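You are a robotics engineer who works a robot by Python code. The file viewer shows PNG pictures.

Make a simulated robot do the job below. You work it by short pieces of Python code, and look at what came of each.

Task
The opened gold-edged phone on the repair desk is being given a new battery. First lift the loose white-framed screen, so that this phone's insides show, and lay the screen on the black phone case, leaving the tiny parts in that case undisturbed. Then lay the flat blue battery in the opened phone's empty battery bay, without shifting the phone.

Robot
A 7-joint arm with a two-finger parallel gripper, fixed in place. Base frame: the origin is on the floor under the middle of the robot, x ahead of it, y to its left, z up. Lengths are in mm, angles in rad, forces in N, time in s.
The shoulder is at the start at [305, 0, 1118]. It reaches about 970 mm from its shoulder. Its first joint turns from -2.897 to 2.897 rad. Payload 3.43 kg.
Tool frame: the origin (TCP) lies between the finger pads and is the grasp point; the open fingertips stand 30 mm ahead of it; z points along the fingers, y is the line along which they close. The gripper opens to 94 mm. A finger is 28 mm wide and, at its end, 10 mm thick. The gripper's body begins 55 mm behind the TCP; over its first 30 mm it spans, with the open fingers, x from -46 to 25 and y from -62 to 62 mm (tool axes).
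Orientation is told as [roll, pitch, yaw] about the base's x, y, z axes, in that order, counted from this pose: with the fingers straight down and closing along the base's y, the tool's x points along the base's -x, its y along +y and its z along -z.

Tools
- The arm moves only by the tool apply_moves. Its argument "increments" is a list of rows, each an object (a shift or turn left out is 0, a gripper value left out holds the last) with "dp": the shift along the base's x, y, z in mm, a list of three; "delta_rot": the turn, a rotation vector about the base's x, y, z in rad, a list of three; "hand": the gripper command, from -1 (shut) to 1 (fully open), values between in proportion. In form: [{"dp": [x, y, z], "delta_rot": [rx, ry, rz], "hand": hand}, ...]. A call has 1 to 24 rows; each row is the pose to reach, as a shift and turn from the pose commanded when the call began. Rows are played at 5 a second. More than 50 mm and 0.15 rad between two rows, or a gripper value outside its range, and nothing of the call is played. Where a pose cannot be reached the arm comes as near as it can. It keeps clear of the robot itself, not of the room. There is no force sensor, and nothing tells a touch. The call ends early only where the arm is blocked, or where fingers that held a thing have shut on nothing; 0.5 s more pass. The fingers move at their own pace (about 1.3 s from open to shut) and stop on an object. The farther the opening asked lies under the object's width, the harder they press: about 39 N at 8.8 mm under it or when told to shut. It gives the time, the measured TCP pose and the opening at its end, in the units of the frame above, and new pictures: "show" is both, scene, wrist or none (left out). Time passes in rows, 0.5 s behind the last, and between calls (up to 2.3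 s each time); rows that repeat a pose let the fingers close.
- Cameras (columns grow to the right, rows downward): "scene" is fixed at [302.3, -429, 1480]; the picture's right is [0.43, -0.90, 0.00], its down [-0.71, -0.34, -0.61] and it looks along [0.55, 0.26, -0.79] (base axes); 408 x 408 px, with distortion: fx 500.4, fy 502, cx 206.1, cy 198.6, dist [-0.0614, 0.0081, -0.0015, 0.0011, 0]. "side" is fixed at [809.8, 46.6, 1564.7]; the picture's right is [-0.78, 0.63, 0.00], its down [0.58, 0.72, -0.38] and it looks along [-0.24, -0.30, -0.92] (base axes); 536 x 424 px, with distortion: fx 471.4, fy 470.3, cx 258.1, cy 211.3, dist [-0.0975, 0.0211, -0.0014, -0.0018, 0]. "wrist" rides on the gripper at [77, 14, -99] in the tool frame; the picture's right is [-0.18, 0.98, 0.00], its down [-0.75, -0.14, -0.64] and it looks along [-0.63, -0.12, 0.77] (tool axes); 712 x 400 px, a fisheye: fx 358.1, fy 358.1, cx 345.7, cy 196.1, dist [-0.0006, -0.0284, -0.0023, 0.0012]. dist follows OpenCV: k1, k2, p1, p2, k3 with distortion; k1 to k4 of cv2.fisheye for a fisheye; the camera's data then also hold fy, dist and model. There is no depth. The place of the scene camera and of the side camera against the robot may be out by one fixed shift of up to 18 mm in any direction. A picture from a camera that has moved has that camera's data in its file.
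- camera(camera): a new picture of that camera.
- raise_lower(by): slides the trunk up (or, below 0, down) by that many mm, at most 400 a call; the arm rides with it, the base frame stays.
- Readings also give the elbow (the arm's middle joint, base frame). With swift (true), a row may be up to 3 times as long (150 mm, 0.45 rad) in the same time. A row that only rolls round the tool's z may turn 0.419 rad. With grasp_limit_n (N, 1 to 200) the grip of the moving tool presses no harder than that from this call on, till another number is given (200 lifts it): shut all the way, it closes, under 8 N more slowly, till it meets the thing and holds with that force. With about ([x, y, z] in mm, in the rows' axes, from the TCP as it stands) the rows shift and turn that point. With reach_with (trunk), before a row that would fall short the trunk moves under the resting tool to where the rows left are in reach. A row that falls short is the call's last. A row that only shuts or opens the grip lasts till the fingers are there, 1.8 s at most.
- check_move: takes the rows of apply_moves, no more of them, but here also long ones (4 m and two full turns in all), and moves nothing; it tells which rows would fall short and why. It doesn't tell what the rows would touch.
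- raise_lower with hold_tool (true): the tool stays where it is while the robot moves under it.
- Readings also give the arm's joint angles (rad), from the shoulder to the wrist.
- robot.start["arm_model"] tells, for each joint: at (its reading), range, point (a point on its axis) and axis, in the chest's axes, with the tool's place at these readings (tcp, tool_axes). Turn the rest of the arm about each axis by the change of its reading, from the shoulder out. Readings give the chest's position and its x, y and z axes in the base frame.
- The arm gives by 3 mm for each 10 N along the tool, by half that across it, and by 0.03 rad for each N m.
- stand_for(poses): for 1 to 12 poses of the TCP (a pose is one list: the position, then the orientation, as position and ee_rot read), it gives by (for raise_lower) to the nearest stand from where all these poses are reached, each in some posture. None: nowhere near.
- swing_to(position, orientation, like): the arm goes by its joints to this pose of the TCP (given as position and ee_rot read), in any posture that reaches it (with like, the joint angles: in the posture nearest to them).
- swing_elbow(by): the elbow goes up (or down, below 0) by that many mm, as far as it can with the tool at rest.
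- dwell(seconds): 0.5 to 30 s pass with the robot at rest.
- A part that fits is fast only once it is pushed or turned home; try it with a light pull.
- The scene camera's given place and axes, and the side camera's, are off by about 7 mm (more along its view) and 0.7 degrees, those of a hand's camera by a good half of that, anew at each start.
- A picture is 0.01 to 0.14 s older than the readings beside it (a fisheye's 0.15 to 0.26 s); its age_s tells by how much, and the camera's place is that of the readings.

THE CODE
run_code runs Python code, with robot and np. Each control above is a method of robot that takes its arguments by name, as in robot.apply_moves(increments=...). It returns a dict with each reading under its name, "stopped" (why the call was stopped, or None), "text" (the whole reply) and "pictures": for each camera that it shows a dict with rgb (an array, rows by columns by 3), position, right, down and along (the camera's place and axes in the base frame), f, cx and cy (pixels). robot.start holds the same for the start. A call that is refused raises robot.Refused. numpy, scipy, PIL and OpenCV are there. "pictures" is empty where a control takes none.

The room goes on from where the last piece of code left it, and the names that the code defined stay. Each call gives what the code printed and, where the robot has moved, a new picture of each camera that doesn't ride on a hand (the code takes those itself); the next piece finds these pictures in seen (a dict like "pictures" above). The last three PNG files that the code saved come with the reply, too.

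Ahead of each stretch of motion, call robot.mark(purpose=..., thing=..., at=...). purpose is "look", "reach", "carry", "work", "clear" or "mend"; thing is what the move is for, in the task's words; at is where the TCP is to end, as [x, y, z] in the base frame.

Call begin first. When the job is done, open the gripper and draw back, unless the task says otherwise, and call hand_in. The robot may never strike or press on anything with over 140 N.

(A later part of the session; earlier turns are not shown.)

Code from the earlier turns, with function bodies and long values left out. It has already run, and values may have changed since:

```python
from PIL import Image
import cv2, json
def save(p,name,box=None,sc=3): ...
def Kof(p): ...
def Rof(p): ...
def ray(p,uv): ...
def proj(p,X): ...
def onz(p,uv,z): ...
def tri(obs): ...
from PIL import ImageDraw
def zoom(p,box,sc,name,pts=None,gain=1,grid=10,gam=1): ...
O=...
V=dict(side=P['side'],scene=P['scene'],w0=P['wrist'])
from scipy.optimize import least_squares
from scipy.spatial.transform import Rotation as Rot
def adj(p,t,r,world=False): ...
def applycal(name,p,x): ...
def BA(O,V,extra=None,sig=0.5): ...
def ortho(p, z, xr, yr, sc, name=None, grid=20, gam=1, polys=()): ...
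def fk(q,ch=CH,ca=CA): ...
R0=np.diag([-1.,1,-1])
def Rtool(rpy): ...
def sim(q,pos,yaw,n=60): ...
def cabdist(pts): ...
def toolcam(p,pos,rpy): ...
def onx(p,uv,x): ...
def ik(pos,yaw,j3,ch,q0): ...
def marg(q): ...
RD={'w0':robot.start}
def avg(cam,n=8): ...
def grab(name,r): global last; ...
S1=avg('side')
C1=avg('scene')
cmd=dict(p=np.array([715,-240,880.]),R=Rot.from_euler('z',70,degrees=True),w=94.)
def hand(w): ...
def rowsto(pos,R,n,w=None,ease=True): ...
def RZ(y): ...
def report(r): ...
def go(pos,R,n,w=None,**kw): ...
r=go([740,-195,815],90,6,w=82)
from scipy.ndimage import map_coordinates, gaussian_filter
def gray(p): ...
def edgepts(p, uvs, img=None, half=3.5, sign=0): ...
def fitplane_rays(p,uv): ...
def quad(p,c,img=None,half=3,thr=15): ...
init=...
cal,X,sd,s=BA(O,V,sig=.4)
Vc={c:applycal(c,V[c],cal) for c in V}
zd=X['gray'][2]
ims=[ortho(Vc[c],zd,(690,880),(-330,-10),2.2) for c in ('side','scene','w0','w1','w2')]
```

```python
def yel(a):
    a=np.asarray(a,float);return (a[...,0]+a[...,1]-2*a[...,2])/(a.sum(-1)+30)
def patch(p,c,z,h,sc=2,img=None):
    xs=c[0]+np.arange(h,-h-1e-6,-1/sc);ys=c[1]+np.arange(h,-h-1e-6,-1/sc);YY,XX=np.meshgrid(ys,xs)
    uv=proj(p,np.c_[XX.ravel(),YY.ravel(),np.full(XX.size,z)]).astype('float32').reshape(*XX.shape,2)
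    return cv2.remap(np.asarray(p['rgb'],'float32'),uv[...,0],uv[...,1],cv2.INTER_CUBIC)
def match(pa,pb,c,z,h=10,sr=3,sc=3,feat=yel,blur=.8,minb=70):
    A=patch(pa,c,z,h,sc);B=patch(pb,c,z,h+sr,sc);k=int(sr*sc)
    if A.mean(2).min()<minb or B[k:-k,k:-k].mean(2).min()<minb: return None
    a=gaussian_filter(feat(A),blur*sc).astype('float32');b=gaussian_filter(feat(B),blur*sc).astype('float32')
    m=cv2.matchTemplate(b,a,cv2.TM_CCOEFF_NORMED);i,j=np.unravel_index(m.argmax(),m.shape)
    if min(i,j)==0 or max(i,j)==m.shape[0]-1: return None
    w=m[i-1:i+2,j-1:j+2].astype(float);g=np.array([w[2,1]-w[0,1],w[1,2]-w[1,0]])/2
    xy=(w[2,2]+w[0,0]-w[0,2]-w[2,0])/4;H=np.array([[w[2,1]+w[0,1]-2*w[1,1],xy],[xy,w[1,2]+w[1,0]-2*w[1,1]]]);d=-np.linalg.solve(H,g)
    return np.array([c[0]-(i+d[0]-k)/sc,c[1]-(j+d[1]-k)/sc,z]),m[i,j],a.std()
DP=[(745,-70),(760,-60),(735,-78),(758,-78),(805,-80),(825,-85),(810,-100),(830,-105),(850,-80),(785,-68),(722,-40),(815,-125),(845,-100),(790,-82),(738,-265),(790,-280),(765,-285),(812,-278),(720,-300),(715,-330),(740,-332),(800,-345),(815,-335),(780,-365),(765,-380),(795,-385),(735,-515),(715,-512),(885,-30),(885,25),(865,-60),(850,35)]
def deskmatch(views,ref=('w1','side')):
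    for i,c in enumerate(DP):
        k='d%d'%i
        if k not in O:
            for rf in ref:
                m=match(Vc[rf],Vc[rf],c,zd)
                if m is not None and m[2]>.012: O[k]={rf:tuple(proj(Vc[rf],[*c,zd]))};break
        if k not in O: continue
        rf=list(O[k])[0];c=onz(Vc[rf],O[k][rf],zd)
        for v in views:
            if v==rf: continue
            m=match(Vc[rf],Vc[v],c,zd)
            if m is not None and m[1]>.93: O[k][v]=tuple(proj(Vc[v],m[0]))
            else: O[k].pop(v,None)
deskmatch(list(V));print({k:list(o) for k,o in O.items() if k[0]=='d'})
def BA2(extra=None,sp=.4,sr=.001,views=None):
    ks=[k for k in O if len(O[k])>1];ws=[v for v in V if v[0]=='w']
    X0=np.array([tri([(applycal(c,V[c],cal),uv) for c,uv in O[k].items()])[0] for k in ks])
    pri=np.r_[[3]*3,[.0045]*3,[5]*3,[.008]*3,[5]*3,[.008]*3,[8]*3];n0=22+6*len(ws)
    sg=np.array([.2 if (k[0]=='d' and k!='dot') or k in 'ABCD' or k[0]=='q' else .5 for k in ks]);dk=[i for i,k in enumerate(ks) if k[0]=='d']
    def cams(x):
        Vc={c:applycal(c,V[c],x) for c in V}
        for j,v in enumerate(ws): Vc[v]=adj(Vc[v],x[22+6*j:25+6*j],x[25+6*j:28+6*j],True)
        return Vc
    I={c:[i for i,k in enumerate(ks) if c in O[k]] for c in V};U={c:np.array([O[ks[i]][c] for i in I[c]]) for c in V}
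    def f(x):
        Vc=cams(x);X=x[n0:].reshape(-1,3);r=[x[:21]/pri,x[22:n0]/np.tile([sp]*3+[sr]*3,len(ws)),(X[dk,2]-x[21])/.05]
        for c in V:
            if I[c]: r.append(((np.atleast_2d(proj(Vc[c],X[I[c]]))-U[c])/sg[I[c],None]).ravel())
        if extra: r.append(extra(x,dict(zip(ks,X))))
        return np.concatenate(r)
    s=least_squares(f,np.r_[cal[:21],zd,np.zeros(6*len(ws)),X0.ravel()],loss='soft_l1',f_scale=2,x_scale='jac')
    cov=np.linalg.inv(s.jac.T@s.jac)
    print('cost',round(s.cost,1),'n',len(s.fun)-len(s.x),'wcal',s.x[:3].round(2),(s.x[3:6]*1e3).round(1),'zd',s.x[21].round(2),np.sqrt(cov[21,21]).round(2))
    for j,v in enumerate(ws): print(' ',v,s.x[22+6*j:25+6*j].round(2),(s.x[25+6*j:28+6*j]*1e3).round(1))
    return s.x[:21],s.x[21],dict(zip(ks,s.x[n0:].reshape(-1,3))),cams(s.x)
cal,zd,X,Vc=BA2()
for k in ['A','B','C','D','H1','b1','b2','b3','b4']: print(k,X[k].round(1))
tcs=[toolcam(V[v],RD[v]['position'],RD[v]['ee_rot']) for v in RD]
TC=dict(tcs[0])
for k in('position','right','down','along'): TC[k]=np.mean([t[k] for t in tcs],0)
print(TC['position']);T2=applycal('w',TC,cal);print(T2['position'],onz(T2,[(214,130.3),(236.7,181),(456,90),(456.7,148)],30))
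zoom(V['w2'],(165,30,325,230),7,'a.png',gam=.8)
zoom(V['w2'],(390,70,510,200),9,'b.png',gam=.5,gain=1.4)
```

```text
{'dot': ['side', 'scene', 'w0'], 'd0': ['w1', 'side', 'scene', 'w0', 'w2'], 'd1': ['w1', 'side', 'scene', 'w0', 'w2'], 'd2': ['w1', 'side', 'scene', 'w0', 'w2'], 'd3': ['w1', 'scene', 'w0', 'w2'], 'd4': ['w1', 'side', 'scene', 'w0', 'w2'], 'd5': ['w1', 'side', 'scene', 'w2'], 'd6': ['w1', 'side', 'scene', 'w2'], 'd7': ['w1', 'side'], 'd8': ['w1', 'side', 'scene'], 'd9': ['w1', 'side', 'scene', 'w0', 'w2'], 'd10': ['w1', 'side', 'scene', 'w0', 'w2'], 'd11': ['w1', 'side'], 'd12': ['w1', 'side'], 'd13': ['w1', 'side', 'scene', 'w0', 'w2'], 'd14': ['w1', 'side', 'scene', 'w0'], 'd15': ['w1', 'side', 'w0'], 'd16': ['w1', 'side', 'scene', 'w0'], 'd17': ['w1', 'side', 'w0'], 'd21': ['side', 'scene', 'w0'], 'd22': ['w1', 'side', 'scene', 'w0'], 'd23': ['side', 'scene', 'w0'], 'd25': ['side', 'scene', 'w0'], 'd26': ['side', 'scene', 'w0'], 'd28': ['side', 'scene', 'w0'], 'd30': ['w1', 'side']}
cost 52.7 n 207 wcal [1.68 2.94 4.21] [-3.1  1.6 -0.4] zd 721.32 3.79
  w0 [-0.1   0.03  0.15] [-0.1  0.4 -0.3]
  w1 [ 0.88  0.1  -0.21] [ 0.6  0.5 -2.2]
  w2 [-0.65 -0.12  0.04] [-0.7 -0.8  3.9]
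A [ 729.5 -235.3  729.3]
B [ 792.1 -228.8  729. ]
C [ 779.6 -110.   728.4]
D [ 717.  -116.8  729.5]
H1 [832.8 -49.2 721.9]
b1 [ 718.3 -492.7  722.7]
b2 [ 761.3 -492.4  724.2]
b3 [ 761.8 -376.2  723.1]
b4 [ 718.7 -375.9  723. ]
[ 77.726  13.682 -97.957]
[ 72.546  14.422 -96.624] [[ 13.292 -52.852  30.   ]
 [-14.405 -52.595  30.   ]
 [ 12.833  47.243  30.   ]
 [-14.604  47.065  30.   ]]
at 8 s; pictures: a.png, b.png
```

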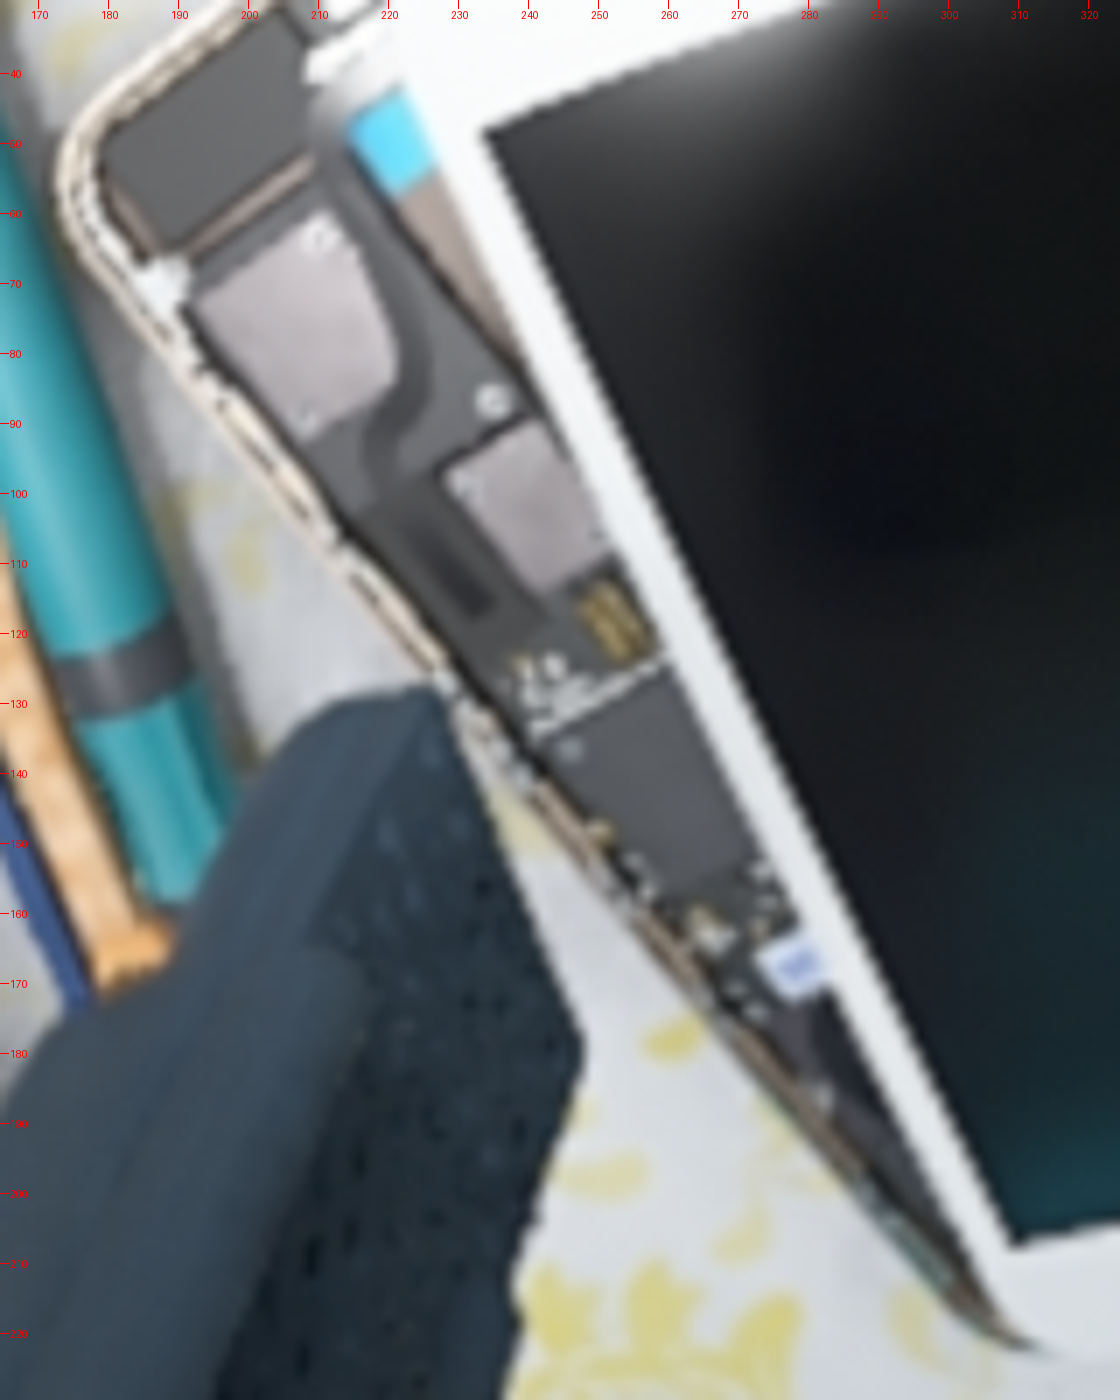

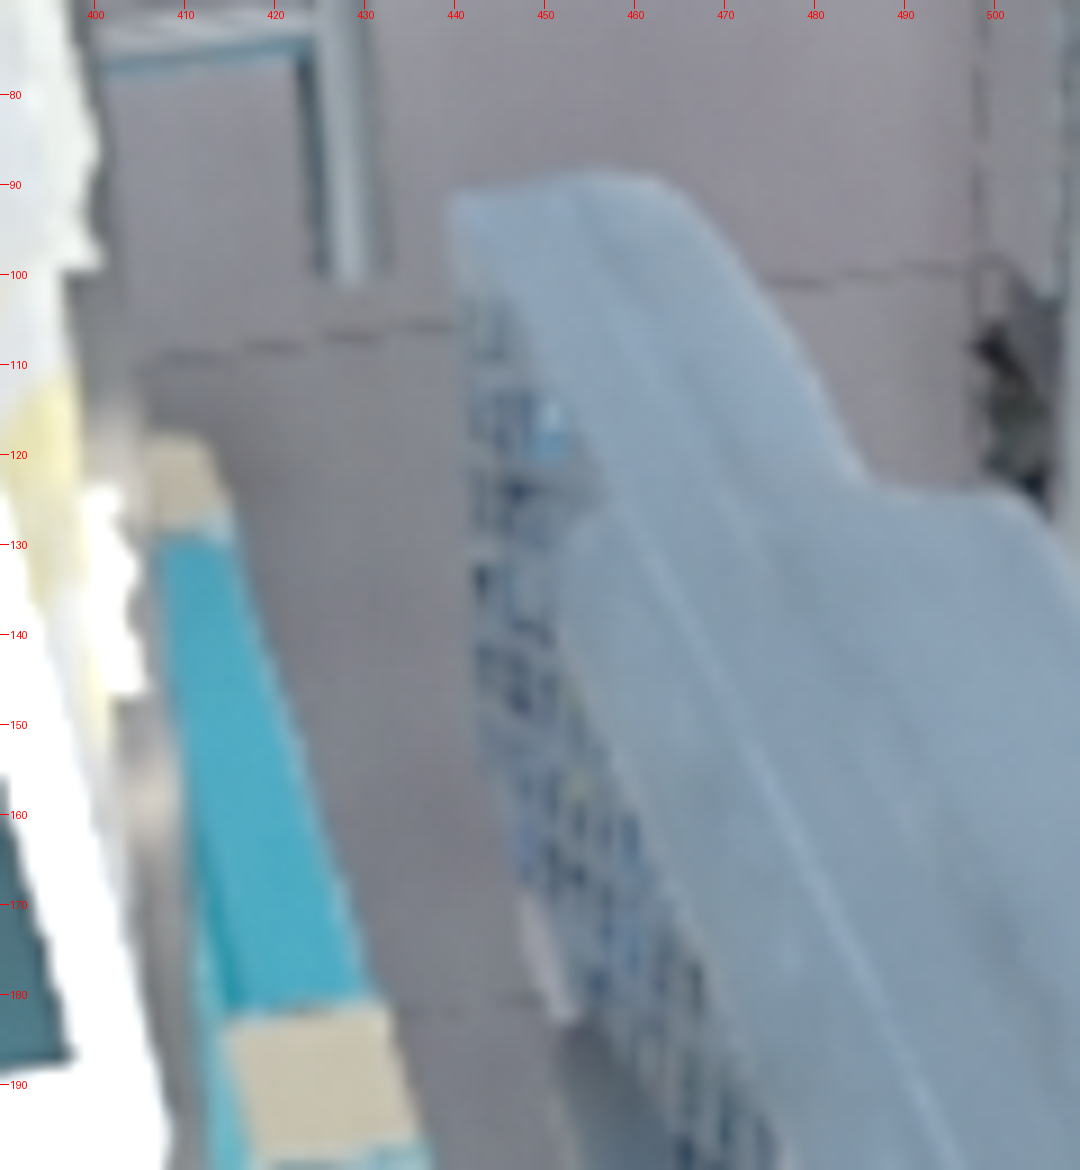

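```python
CM={'w0':(np.array([606.2,-343,1015.5]),RZ(0)),'w1':(np.array([715,-240,880.]),RZ(70)),'w2':(np.array([740,-195,815.]),RZ(90))}
RAW={v:dict(V[v]) for v in RD}
def mkTC():
    tcs=[toolcam(RAW[v],RD[v]['position'],RD[v]['ee_rot']) for v in RD];TC=dict(tcs[0])
    for k in('position','right','down','along'): TC[k]=np.mean([t[k] for t in tcs],0)
    return TC
def toolof(p,T):
    Rt=Rof(p).T@Rof(T);return np.array(p['position'])-Rt@T['position'],Rot.from_matrix(Rt@R0)
def camof(p,pos,R,T):
    q=dict(p);Rt=R.as_matrix()@R0;q['position']=pos+Rt@T['position'];q['right'],q['down'],q['along']=Rof(T)@Rt.T;return q
def blend():
    for v in RD:
        a,Ra=toolof(RAW[v],TC);b=np.array(RD[v]['position']);Rb=Rot.from_euler('xyz',RD[v]['ee_rot'])
        V[v]=camof(RAW[v],(a+b)/2,Rot.concatenate([Ra,Rb]).mean(),TC)
for v in RD:
    a,Ra=toolof(RAW[v],TC);f_=fk(RD[v]['joint angles'],np.array(RD[v]['chest position']),np.array(RD[v]['chest axes']).T)
    c,Rc=CM[v];e=lambda R:((R*Rc.inv()).as_rotvec()*1e3).round(1)
    print(v,'cam',(a-c).round(1),e(Ra),'read',(RD[v]['position']-c).round(1),e(Rot.from_euler('xyz',RD[v]['ee_rot'])),'fk',(f_[0]-c).round(1),e(Rot.from_matrix(f_[1]@R0)))
blend()
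FT=[(214,130.3),(236.7,181),(456,90),(456.7,148)]
def fing(x,X):
    F=onz(applycal('w',TC,x),FT,30)
    return np.r_[F[:,1].mean()/.3,F[:,0].mean()/.5,(F[0,0]-F[1,0]-28)/.5]
cal,zd,X,Vc=BA2(fing,.4,.002)
for k in ['A','B','C','D','H1','b1','b2','b3','b4']: print(k,X[k].round(1))
T2=applycal('w',TC,cal);print(T2['position'],onz(T2,FT,30))
for v in RD:
    a,Ra=toolof(Vc[v],T2);c,Rc=CM[v];print(v,(a-c).round(1),((Ra*Rc.inv()).as_rotvec()*1e3).round(1))
def tipedge(v,y0,z=30,xr=(-11,11)):
    xs=np.linspace(*xr,30);uv=proj(T2,np.c_[xs,np.full(30,y0),np.full(30,z)]);e,st=edgepts(V[v],uv,half=3)
    Y=onz(T2,e,z);return Y[:,1].round(2),st.round(0)
for v,y0 in(('w0',-50),('w1',-50),('w2',-44),('w0',50),('w1',50),('w2',44)):
    y,st=tipedge(v,y0);print(v,np.median(y),y[::3],st[::3])
```

```text
w0 cam [ 0.9 -0.2  0.9] [-0.2  1.1 -1.2] read [0.  0.4 0.8] [ 0.  1. -1.] fk [-8.3 -0.2  3.7] [ 0.4 -6.3  0.9]
w1 cam [-0.6  0.2 -0. ] [-0.9  2.8 -5. ] read [0.  1.  0.3] [-1.5  1.6 -5.7] fk [-5.4  1.4  3.6] [-1.2 -3.5 -4.3]
w2 cam [-0.4 -0.5 -0. ] [ 2.9 -0.2 -2.3] read [-0.1 -0.6 -0.3] [ 3.   1.  -1.8] fk [-4.3  2.   4.6] [ 3.  -7.8 -0.5]
cost 50.8 n 210 wcal [4.02 1.85 5.99] [-2.5  1.1  0.1] zd 721.0 1.77
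  w0 [-0.27 -0.22 -0.02] [ 0.8 -0.9 -1.1]
  w1 [ 0.97  0.03 -0.17] [ 0.8  0.6 -2.6]
  w2 [-0.41  0.2   0.18] [-3.3 -1.3  4.3]
A [ 727.7 -234.2  729.1]
B [ 789.8 -227.9  728.7]
C [ 777.6 -109.8  728. ]
D [ 715.4 -116.5  729.1]
H1 [830.5 -49.4 721.5]
b1 [ 716.6 -490.   722.5]
b2 [ 759.2 -489.8  724. ]
b3 [ 759.8 -374.2  722.9]
b4 [ 716.9 -373.9  722.8]
[ 71.812  16.67  -94.554] [[ 13.668 -49.508  30.   ]
 [-13.556 -49.266  30.   ]
 [ 13.142  48.919  30.   ]
 [-13.829  48.721  30.   ]]
w0 [ 0.1 -0.2  0.8] [-1.3  2.1 -0.8]
w1 [ 0.6  0.6 -0.1] [-2.5  1.6 -3. ]
w2 [-0.5 -0.1  0.3] [ 6.5  1.6 -6.2]
w0 -49.36 [-49.79 -49.53 -49.46 -49.42 -49.47 -48.54 -49.27 -49.16 -49.15 -49.24] [11. 34. 44. 46. 42. 42. 13. 12. 14. 12.]
w1 -49.445 [-49.47 -49.56 -49.35 -49.48 -49.48 -49.54 -49.6  -49.28 -49.13 -49.23] [54. 58. 48. 47. 50. 44. 32. 28. 37. 41.]
w2 -43.325 [-43.32 -43.36 -43.42 -43.36 -43.3  -43.33 -43.31 -43.25 -43.27 -43.44] [68. 62. 57. 64. 67. 60. 50. 55. 54. 51.]
w0 48.545 [48.52 48.54 48.51 48.34 48.33 48.61 48.61 48.6  48.63 48.53] [58. 59. 55. 29. 19.  7. 11.  9. 11. 54.]
w1 48.97 [48.52 48.45 51.39 51.52 48.95 48.66 48.99 48.44 49.82 50.14] [7. 5. 5. 3. 8. 3. 8. 3. 6. 3.]
w2 43.879999999999995 [45.07 44.09 42.61 43.71 44.02 43.67 43.85 45.38 45.06 44.32] [5. 4. 7. 4. 5. 4. 3. 3. 5. 2.]
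at 8 s; pictures: none, as the robot has not moved
```

```python
old=RAW['w2'];new=avg('wrist');print(old['position'],new['position'],old['along'],new['along'],old['right'],new['right'],old['sd'],new['sd'])
c2,inl=quad(new,init['w2']);print(c2.round(2),[O[k]['w2'] for k in 'ABCD'])
print(robot.camera(camera='wrist').keys())
for v in V:
    print(v,{k:(proj(Vc[v],X[k])-O[k][v]).round(2).tolist() for k in X if v in O[k] and k in('A','B','C','D','d0','d4','d14','d15')})
```

```text
[ 725.7 -273.5  912.7] [ 725.7 -273.5  912.7] [ 0.119  0.633 -0.764] [ 0.119  0.633 -0.764] [-0.983  0.185  0.   ] [-0.983  0.185  0.   ] 1.2965961359727958 3.4818908331275225
[[346.65   9.47]
 [233.03  48.04]
 [309.06 207.83]
 [398.76 187.83]] [(np.float64(346.65327515556976), np.float64(9.470462179879263)), (np.float64(233.03224551890264), np.float64(48.03184519701975)), (np.float64(309.0568394369724), np.float64(207.82876767035657)), (np.float64(398.7597890594691), np.float64(187.83870424020267))]
dict_keys(['stopped', 'text', 'taken', 'pictures'])
side {'A': [0.01, 0.08], 'C': [0.06, 0.19], 'D': [0.03, -0.03], 'B': [0.0, 0.09], 'd0': [0.02, -0.11], 'd4': [-0.02, -0.03], 'd14': [0.4, 0.12], 'd15': [0.06, 0.06]}
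scene {'A': [0.07, 0.07], 'C': [-0.05, -0.15], 'D': [-0.13, 0.1], 'B': [0.24, -0.23], 'd0': [-0.09, 0.02], 'd4': [0.2, 0.01], 'd14': [-0.3, 0.3]}
w0 {'A': [-0.18, 0.01], 'C': [-0.46, 0.3], 'D': [-0.1, 0.06], 'd0': [0.03, -0.12], 'd4': [-0.01, 0.06], 'd14': [0.02, 0.2], 'd15': [0.11, -0.01]}
w1 {'A': [-0.08, 0.11], 'C': [-0.0, 0.05], 'D': [-0.05, 0.03], 'B': [0.02, 0.0], 'd0': [-0.12, 0.03], 'd4': [0.11, -0.02], 'd14': [-0.16, -0.08], 'd15': [-0.07, -0.08]}
w2 {'A': [0.1, 0.03], 'C': [0.22, -0.04], 'D': [0.01, 0.03], 'B': [0.08, -0.02], 'd0': [-0.03, 0.02], 'd4': [-0.01, 0.08]}
at 8 s; pictures: none, as the robot has not moved
```

```python
Q=np.array([X[k] for k in 'ABCD']);SC=Q.mean(0);la=(Q[0]+Q[1]-Q[2]-Q[3])[:2];la/=np.linalg.norm(la);ang=np.degrees(np.arctan2(la[1],la[0]));print(SC,ang)
def grab(name,r):
    global last,TC
    RAW[name]=avg('wrist');RD[name]=r;last=r;CM[name]=(cmd['p'].copy(),cmd['R']);blend();Vc[name]=applycal(name,V[name],cal)
    return V[name]
g=SC[:2]+la*3
r=go([g[0],g[1],770.5],180+ang,5,w=74)
zoom(grab('w3',r),(0,0,712,400),2,'a.png',grid=20,pts=proj(Vc['w3'],Q))
zoom(V['w3'],(170,0,490,260),5,'b.png',grid=20,gam=.7)
```

```text
[ 752.622 -172.108  728.731] -84.08323271636728
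t 9.2 stop None pos [752.9, -176.1, 770.7] rot [0.001, -0.003, 1.677] w 74.0 q [-0.607, 0.735, 1.656, 1.618, 2.417, 1.548, 0.407] elbow [548.2, 121.9, 1017.6] chest [315.7, 1.5, 1316.2] cab 134
at 9 s; pictures: scene, side, a.png, b.png
```

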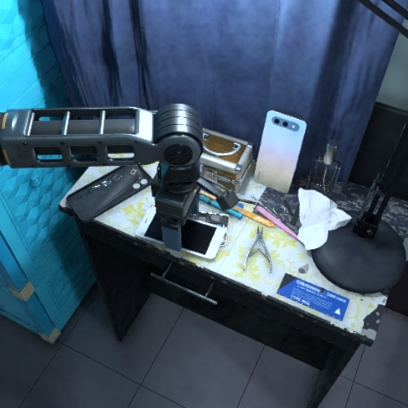

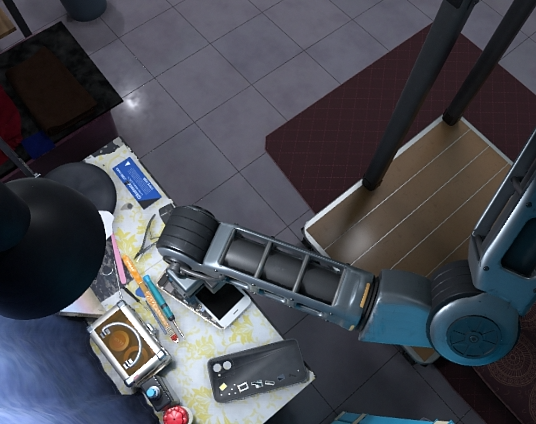

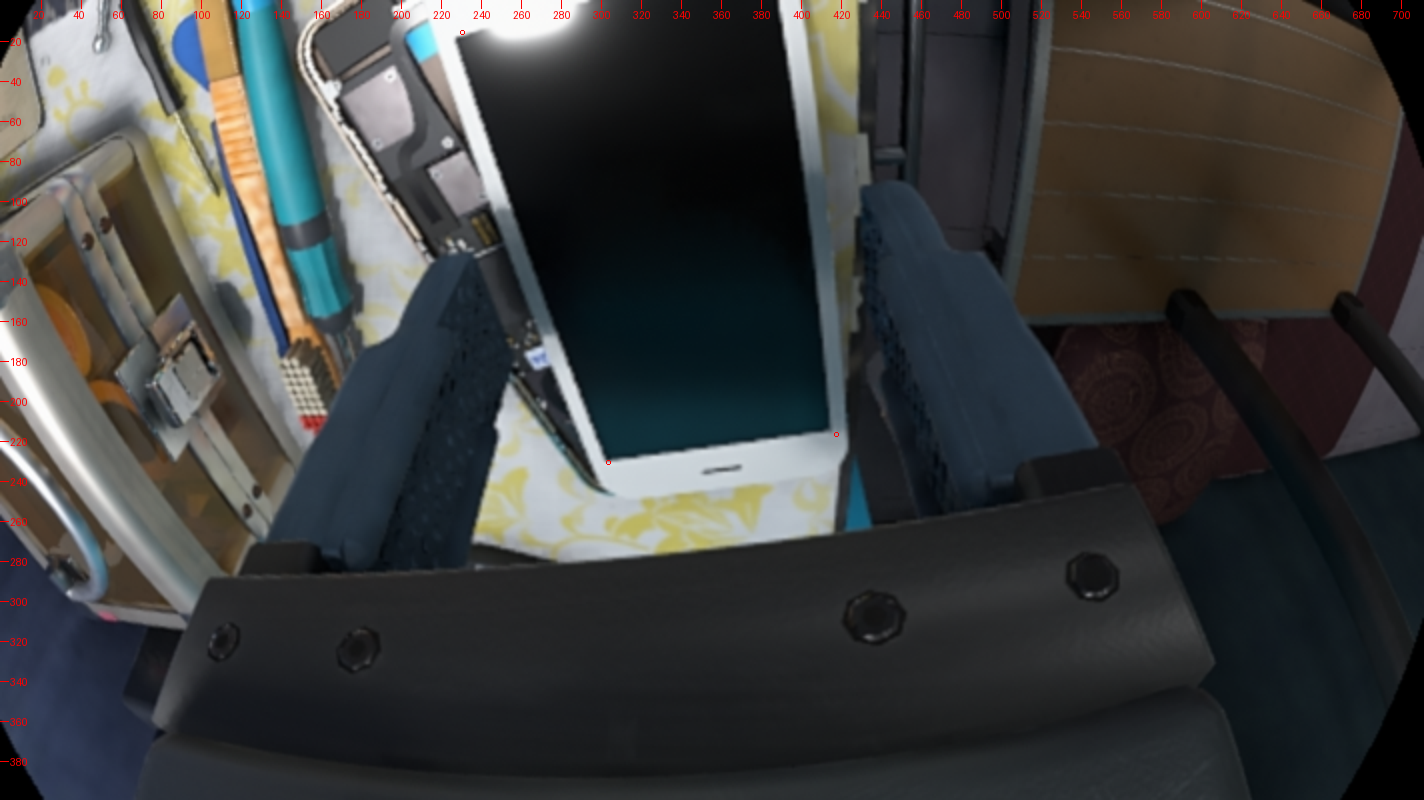

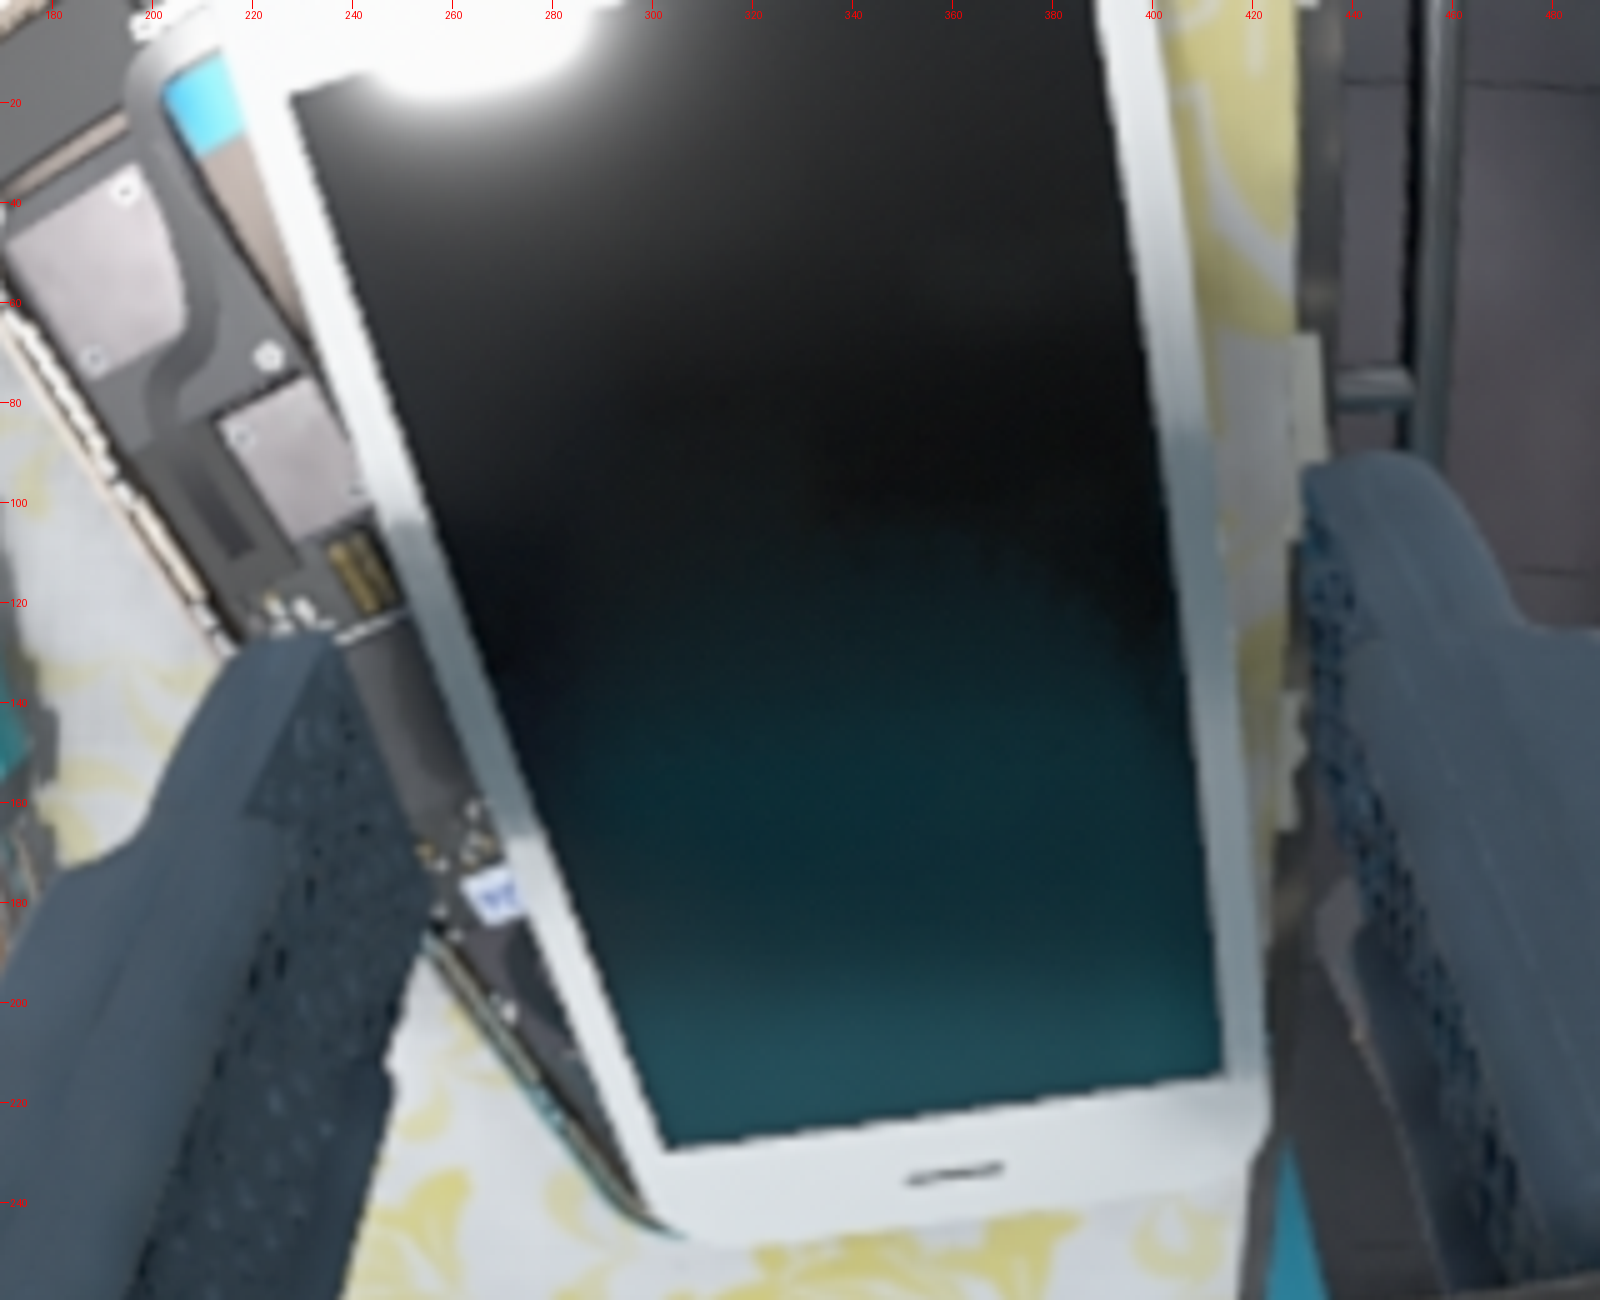

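```python
def lineN(p,a,b,n=50,half=3,img=None,thr=10,sign=0):
    da,db=ray(p,a),ray(p,b);s_=np.linspace(0,1,n)[:,None];uv=proj(p,p['position']+100*(da*(1-s_)+db*s_))
    e,st=edgepts(p,uv,img,half,sign);N,m=fitplane_rays(p,e[st>thr]);return N,e[st>thr][m]
def isect(p,N1,N2):
    d=np.cross(N1,N2);d*=np.sign(d@p['along']);return proj(p,p['position']+100*d/np.linalg.norm(d))
p=V['w3']
L1,_=lineN(p,(229,23),(301,225));L2,_=lineN(p,(307,229),(410,215));L3,_=lineN(p,(389,5),(414,210));L0,_=lineN(p,(230,17.3),(238,14.5),12,2)
for k,uv in dict(B=isect(p,L0,L1),C=isect(p,L1,L2),D=isect(p,L2,L3)).items(): O[k]['w3']=tuple(uv);print(k,uv)
O['spk']['w3']=(360.3,234.4)
cal,zd,X,Vc=BA2(fing,.5,.003)
deskmatch(list(V))
# board features
BF={'qs1':(223.3,70.8),'qs2':(194.3,38),'qs3':(188,71),'qs4':(217.5,86.5),'qg':(241,114),'ql':(266,178),'qb':(207,22)}
gl=lambda a:np.asarray(a,float).mean(-1)
for k,uv in BF.items():
    O[k]={'w3':uv};z=725.5
    for it in range(2):
        c=onz(Vc['w3'],uv,z)
        for v in('w2','w1'):
            m=match(Vc['w3'],Vc[v],c,z,h=2.5,sr=2,sc=6,feat=gl,blur=.4,minb=0)
            if m is not None and m[1]>.85: O[k][v]=tuple(proj(Vc[v],m[0]))
        if len(O[k])>1: z=tri([(Vc[v],u) for v,u in O[k].items()])[0][2]
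def ex2(x,X):
    A,B,C,D=[X[k] for k in 'ABCD']
    return np.r_[fing(x,X),(A+C-B-D)/.1,(A[2]+B[2]-C[2]-D[2])/.4,(A[2]+D[2]-B[2]-C[2])/.3]
cal,zd,X,Vc=BA2(ex2,.5,.003)
for k in ['A','B','C','D','H1','b1','b2','b3','b4']+[k for k in BF if k in X]: print(k,X[k].round(1),list(O[k]))
T2=applycal('w',TC,cal);print(T2['position'],onz(T2,FT,30))
for v in RD:
    a,Ra=toolof(Vc[v],T2);c,Rc=CM[v];print(v,(a-c).round(1),((Ra*Rc.inv()).as_rotvec()*1e3).round(1))
for v,y0 in(('w0',-50),('w1',-50),('w2',-44),('w3',-39.5),('w0',49),('w2',43),('w3',39)):
    y,st=tipedge(v,y0);print(v,np.median(y),y[::3],st[::3])
```

```text
B [227.022  18.729]
C [302.344 230.04 ]
D [414.855 214.73 ]
cost 55.8 n 218 wcal [3.84 1.76 5.85] [-3.3  2.4  1.4] zd 719.54 1.76
  w0 [-0.44 -0.36  0.15] [ 0.9 -0.8 -3.2]
  w1 [ 1.56  0.25 -0.45] [ 1.2  0.6 -4.8]
  w2 [-0.04  0.74 -0.33] [-2.7 -2.7  1.6]
  w3 [-0.46 -0.56  0.67] [-2.1  0.6  8.5]
cost 73.9 n 251 wcal [3.92 1.75 5.83] [-3.3  1.7  0.8] zd 719.4 1.74
  w0 [-0.51 -0.35  0.15] [ 0.6 -0.2 -2.4]
  w1 [ 1.67  0.13 -0.68] [ 0.3  1.3 -4.3]
  w2 [ 0.16  0.71 -0.25] [-2.6 -2.3  1.1]
  w3 [-0.7  -0.39  0.83] [-0.8 -2.1  5.8]
A [ 728.7 -233.6  727.1] ['side', 'w0', 'w1', 'w2', 'scene']
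B [ 791.3 -227.1  726.9] ['w1', 'w2', 'side', 'scene', 'w3']
C [ 778.7 -108.6  726.8] ['side', 'scene', 'w0', 'w1', 'w2', 'w3']
D [ 716.1 -115.1  727. ] ['side', 'scene', 'w0', 'w1', 'w2', 'w3']
H1 [831.8 -47.6 719.9] ['side', 'scene', 'w0']
b1 [ 717.7 -490.7  720.8] ['side', 'scene', 'w0']
b2 [ 760.6 -490.4  722.3] ['side', 'scene', 'w0']
b3 [ 761.1 -374.3  721.2] ['side', 'w0']
b4 [ 718.  -374.1  721.1] ['side', 'scene', 'w0']
qs1 [ 799.8 -203.4  722.2] ['w3', 'w2', 'w1']
qs2 [ 808.9 -221.3  723.8] ['w3', 'w2', 'w1']
qs3 [ 822.4 -202.9  710.5] ['w3', 'w2', 'w1']
qs4 [ 804.8 -195.9  721. ] ['w3', 'w2', 'w1']
ql [ 793.3 -141.9  720.2] ['w3', 'w2', 'w1']
qb [ 802.9 -226.4  720.3] ['w3', 'w2', 'w1']
[ 72.003  16.602 -94.614] [[ 13.729 -49.538  30.   ]
 [-13.526 -49.313  30.   ]
 [ 13.156  48.959  30.   ]
 [-13.86   48.762  30.   ]]
w0 [-0.1 -0.3  0.9] [-1.7  1.9  0.6]
w1 [ 1.2  0.8 -0.6] [-2.4  0.9 -1.3]
w2 [ 0.2  0.3 -0.2] [ 5.4 -1.1 -4.4]
w3 [-0.6 -1.   1.5] [ 3.5  3.1 -2.4]
w0 -49.400000000000006 [-49.85 -49.58 -49.51 -49.45 -49.51 -48.62 -49.32 -49.2  -49.18 -49.29] [11. 33. 44. 47. 42. 42. 13. 12. 14. 12.]
w1 -49.49 [-49.5  -49.61 -49.39 -49.51 -49.52 -49.58 -49.64 -49.32 -49.17 -49.27] [54. 57. 48. 47. 50. 45. 32. 28. 37. 41.]
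w2 -43.364999999999995 [-43.36 -43.4  -43.47 -43.41 -43.35 -43.37 -43.36 -43.29 -43.29 -43.48] [69. 63. 57. 63. 67. 60. 49. 55. 54. 51.]
w3 -39.16 [-39.41 -39.69 -39.34 -39.24 -39.16 -39.08 -39.17 -39.12 -39.14 -39.17] [17. 12.  9. 11.  9.  9.  8.  9. 10. 10.]
w0 48.144999999999996 [48.46 48.48 48.44 48.16 48.11 47.82 47.51 47.49 47.45 48.48] [68. 66. 65. 84. 84. 70. 73. 66. 39. 73.]
w2 42.54 [42.42 44.14 42.53 43.75 42.54 43.72 42.5  44.53 43.36 42.32] [6. 4. 9. 4. 5. 4. 4. 1. 3. 4.]
w3 38.144999999999996 [37.33 37.5  37.96 38.14 39.41 38.15 37.72 38.01 38.21 38.36] [ 4.  6.  8.  6.  6.  5.  8.  6. 14. 20.]
at 9 s; pictures: none, as the robot has not moved
```

```python
C3=avg('scene');S3=avg('side')
def tipsworld(v,w,depth):
    # tip corners as seen from the wrist camera, at a depth along tool z from the camera
    F=onz(T2,FT,T2['position'][2]+depth);F[:,1]-=np.sign(F[:,1])*(93.9-w)/2
    a,Ra=toolof(Vc[v],T2);return a+F@(Ra.as_matrix()@R0).T
def over(p,box,sc,sets,gam=.6):
    a=np.clip(255*(np.asarray(p['rgb'])/255)**gam,0,255).astype('uint8');im=Image.fromarray(a).crop(box);im=im.resize((im.width*sc,im.height*sc),Image.BICUBIC);d=ImageDraw.Draw(im)
    for pts,col in sets:
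        for u,v in np.atleast_2d(pts):
            Xp=(u-box[0]+.5)*sc;Y=(v-box[1]+.5)*sc;d.ellipse([Xp-2,Y-2,Xp+2,Y+2],fill=col)
    return im
def ss(cam,v,w): return [(proj(Vc[cam],tipsworld(v,w,124.6)),(255,0,0)),(proj(Vc[cam],tipsworld(v,w,119.5)),(0,255,0))]
over(C3,(150,205,215,265),18,ss('scene','w3',74)).save('a.png')
over(C1,(155,205,220,265),18,ss('scene','w1',93.9)).save('b.png')
over(S1,(135,195,200,255),18,ss('side','w1',93.9)).save('c.png')
```

```text
at 9 s; pictures: a.png, b.png, c.png
```

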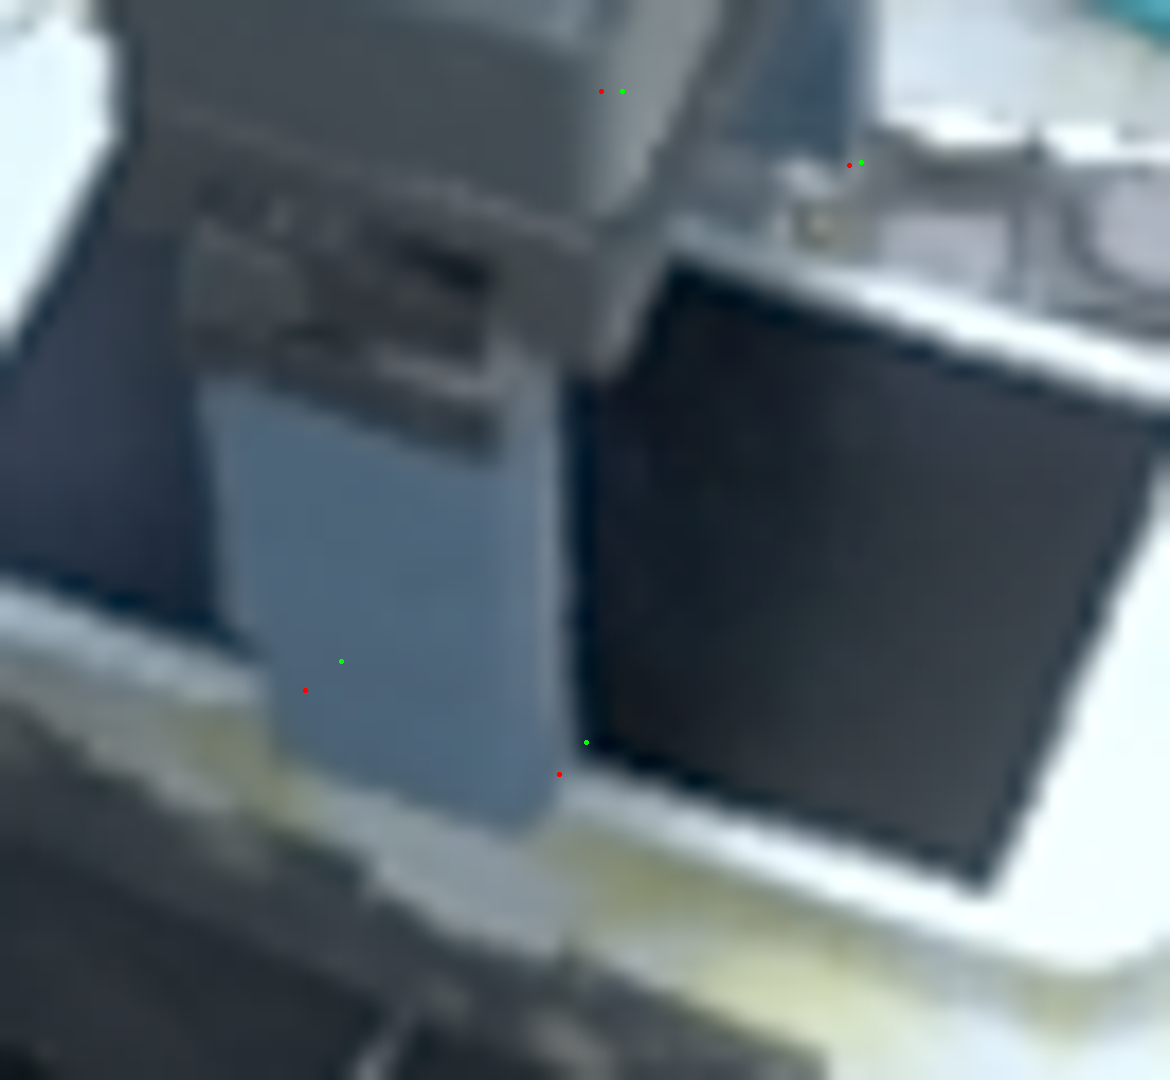

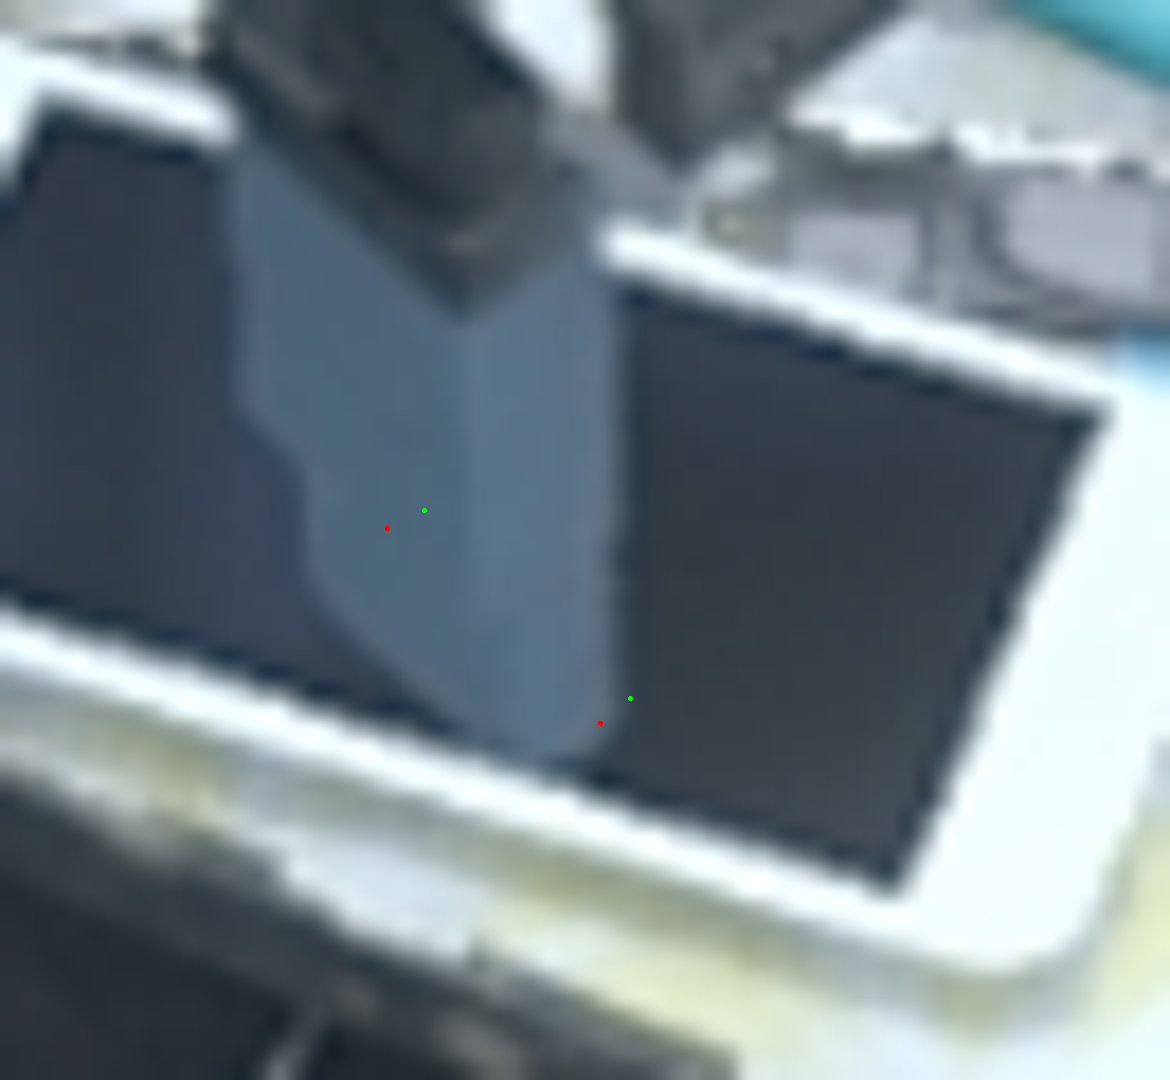

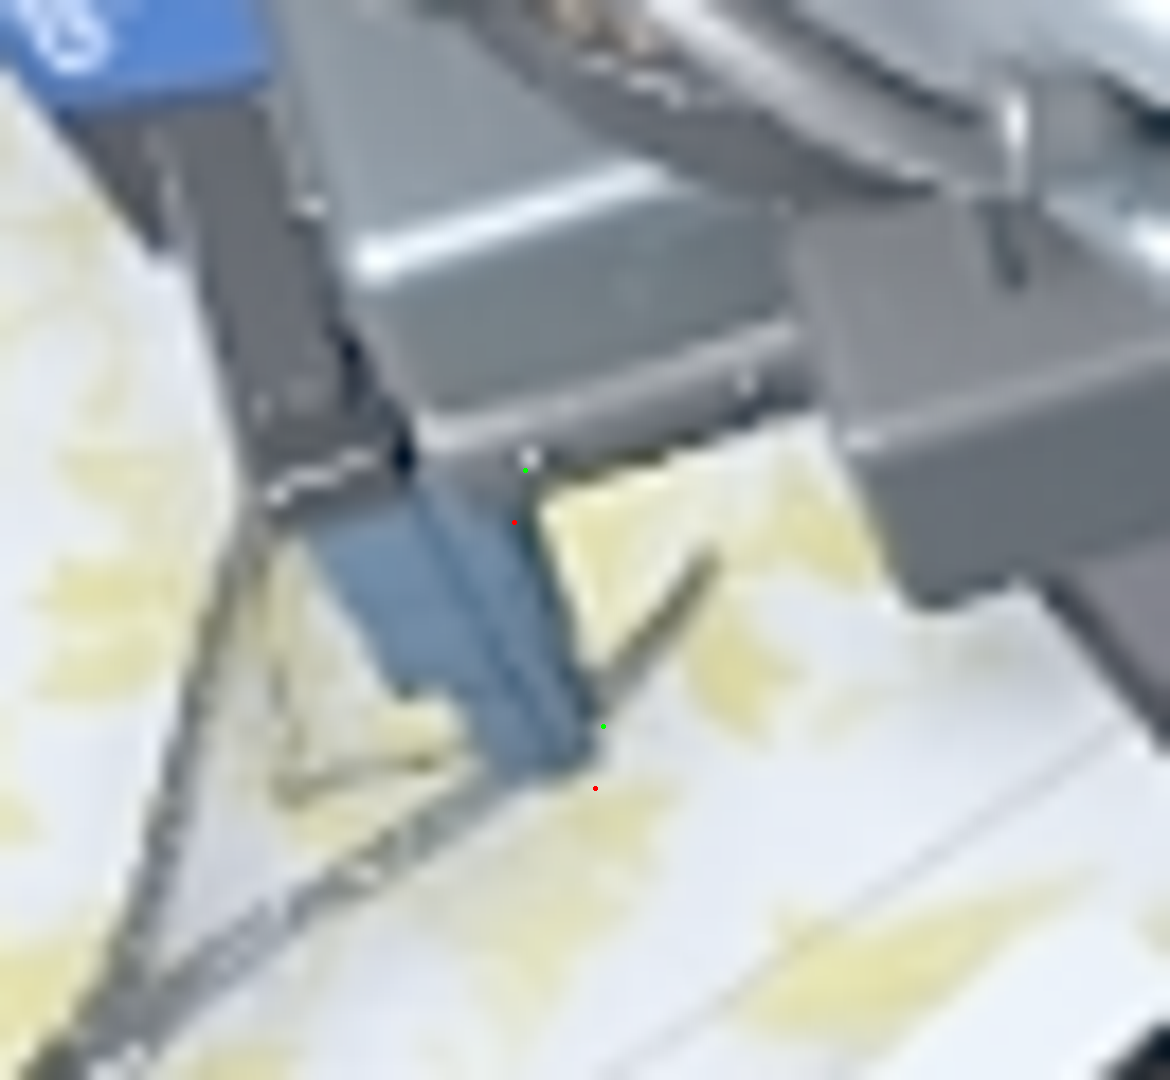

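```python
def fing(x,X):
    T=applycal('w',TC,x);F=onz(T,FT,30)
    return np.r_[(F[:,1].mean()-.2)/.2,F[:,0].mean()/.7,(30-T['position'][2]-122.3)/.1]
for k in('qs3',):O.pop(k)
cal,zd,X,Vc=BA2(ex2,.5,.003)
T2=applycal('w',TC,cal);print(T2['position'],onz(T2,FT,30))
for v in RD:
    a,Ra=toolof(Vc[v],T2);c,Rc=CM[v];print(v,a.round(1),(a-c).round(1),((Ra*Rc.inv()).as_rotvec()*1e3).round(1))
Q=np.array([X[k] for k in 'ABCD']);SC=Q.mean(0);la=(Q[0]+Q[1]-Q[2]-Q[3]);la[2]=0;la/=np.linalg.norm(la);wa=np.cross([0,0,1],la);ang=np.degrees(np.arctan2(la[1],la[0]));print(Q,SC,ang,wa)
import matplotlib;matplotlib.use('Agg')
```

```text
cost 71.7 n 248 wcal [4.01 1.02 8.24] [-3.   2.8 -0.4] zd 717.2 0.94
  w0 [-0.64 -0.18  0.13] [ 1.4  0.6 -2.7]
  w1 [ 1.53  0.07 -0.63] [ 0.4  1.3 -4.4]
  w2 [ 0.26  0.59 -0.31] [-3.  -2.1  1. ]
  w3 [-0.69 -0.42  0.94] [-0.5 -2.7  5.3]
[ 71.021  16.517 -92.302] [[ 13.754 -48.268  30.   ]
 [-12.986 -47.999  30.   ]
 [ 13.346  48.39   30.   ]
 [-13.164  48.239  30.   ]]
w0 [ 605.9 -343.  1016.4] [-0.3  0.   0.9] [-1.1  2.7  1.3]
w1 [ 716.1 -239.3  879.5] [ 1.1  0.7 -0.5] [-2.4  0.8 -1.1]
w2 [ 740.3 -194.8  814.7] [ 0.3  0.2 -0.3] [ 5.7 -1.1 -4.2]
w3 [ 752.4 -176.2  772.1] [-0.5 -1.1  1.6] [ 3.2  2.4 -2.5]
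[[ 728.834 -232.74   724.926]
 [ 791.336 -226.134  724.76 ]
 [ 778.493 -107.756  724.639]
 [ 716.03  -114.337  724.84 ]] [ 753.673 -170.242  724.791] -83.81800176619761 [ 0.994  0.108 -0.   ]
Traceback (most recent call last):
  File "code24", line 11, in <module>
    import matplotlib;matplotlib.use('Agg')
    ^^^^^^^^^^^^^^^^^
ModuleNotFoundError: No module named 'matplotlib'
at 9 s; pictures: none, as the robot has not moved
```

```python
def prof(p,o,du,dv,us,vs,lin=False):
    UU,VV=np.meshgrid(us,vs);uv=proj(p,o+UU.reshape(-1,1)*du+VV.reshape(-1,1)*dv);g=gray(p)
    return map_coordinates(g,[uv[:,1],uv[:,0]],order=3).reshape(UU.shape).mean(0)
def peaks(us,pr,thr=8):
    d=np.gradient(pr,us);a=np.abs(d);return [(round(float(us[i]),2),int(d[i])) for i in range(1,len(a)-1) if a[i]>a[i-1] and a[i]>=a[i+1] and a[i]>thr]
for v,vr in (('w3',(15,45)),('w2',(10,50)),('w1',(10,55)),('w0',(-50,0)),('scene',(-20,55)),('side',(-30,30))):
    us=np.arange(-42,-27,.05);print(v,'tan',round((SC-35*wa-Vc[v]['position'])@wa/(Vc[v]['position'][2]-SC[2]),2),'near',peaks(us,prof(Vc[v],SC,wa,la,us,np.arange(*vr,.5))))
for v,vr in (('w3',(-50,10)),('w2',(-50,10)),('w1',(-50,10))):
    us=np.arange(27,42,.05);print(v,'far',peaks(us,prof(Vc[v],SC,wa,la,us,np.arange(*vr,.5))))
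for v in('w1','w2','w3','w0','side'):
    us=np.arange(-85,-55,.05);print(v,'spk end',peaks(us,prof(Vc[v],SC,la,wa,us,np.arange(10,24,.5)),4))
    us=np.arange(55,85,.05);print(v,'home end',peaks(us,prof(Vc[v],SC,la,wa,us,np.arange(-24,-10,.5)),4))
for v,y0 in(('w3',-38.3),('w3',37.9)):
    y,st=tipedge(v,y0);print(v,np.median(y),y[::3],st[::3])
ortho(Vc['w3'],SC[2]-2.5,(700,840),(-240,-90),7,'a.png',grid=10,gam=.7,polys=[[SC+la*(3+a)+wa*b for a,b in((-14,37),(14,37),(14,47),(-14,47))]])
```

```text
w3 tan -0.12 near [(-37.8, -12), (-35.6, 84), (-32.5, 8), (-31.3, -158)]
w2 tan 0.03 near [(-36.0, 42), (-31.45, -96)]
w1 tan 0.23 near [(-40.55, -31), (-36.2, 76), (-31.45, -112)]
w0 tan 0.52 near [(-40.1, -11), (-35.75, 50), (-30.7, -64)]
scene tan 0.57 near [(-36.3, 51), (-31.15, -68)]
side tan -0.14 near [(-41.6, 23), (-38.7, -15), (-36.0, 38), (-31.6, -106), (-28.65, 8)]
w3 far [(31.4, 109), (35.8, -83)]
w2 far [(31.4, 126), (35.85, -95)]
w1 far [(31.2, 85), (35.9, -68)]
w1 spk end [(-77.0, 14), (-59.35, -68)]
w1 home end [(59.4, 112), (77.1, -60), (79.0, 23), (81.5, 5)]
w2 spk end [(-76.8, 19), (-59.4, -86), (-57.0, 5)]
w2 home end [(58.25, -7), (59.55, 165), (67.15, -76), (67.3, -77), (67.45, -78), (67.6, -78), (67.75, -79), (67.9, -79), (68.1, -80), (68.3, -80), (68.45, -81), (68.6, -82), (68.8, -82), (68.95, -83), (69.1, -83), (69.3, -84), (69.45, -84), (69.65, -85), (69.8, -85), (70.0, -86), (70.15, -86), (70.35, -86), (70.5, -87), (70.65, -87), (70.8, -87), (71.05, -87), (71.2, -87), (71.4, -87), (71.55, -88), (71.75, -88)]
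w3 spk end [(-84.55, -7), (-76.55, 25), (-61.65, 4), (-59.3, -98), (-57.15, 5)]
w3 home end [(55.25, -16), (55.5, -8), (55.75, -8), (55.85, -8), (55.95, -9), (56.3, -10), (56.5, -10)]
w0 spk end [(-77.0, 13), (-59.25, -65)]
w0 home end [(56.35, -13), (59.55, 81), (77.25, -28), (80.95, 5)]
side spk end [(-81.25, -22), (-77.15, 60), (-74.6, -8), (-62.1, 10), (-59.5, -107), (-56.75, 11)]
side home end [(57.1, -9), (59.9, 114), (62.4, -13), (76.95, -20)]
w3 -38.055 [-37.45 -38.51 -38.14 -38.12 -38.08 -37.99 -38.1  -38.05 -38.05 -38.05] [22. 17.  8. 11.  9. 10.  8.  9. 10. 10.]
w3 36.795 [36.87 36.58 37.56 37.71 37.85 36.37 36.42 36.51 36.72 37.97] [20. 21. 10.  8.  5.  9. 16. 22. 12. 20.]
at 9 s; pictures: a.png
```

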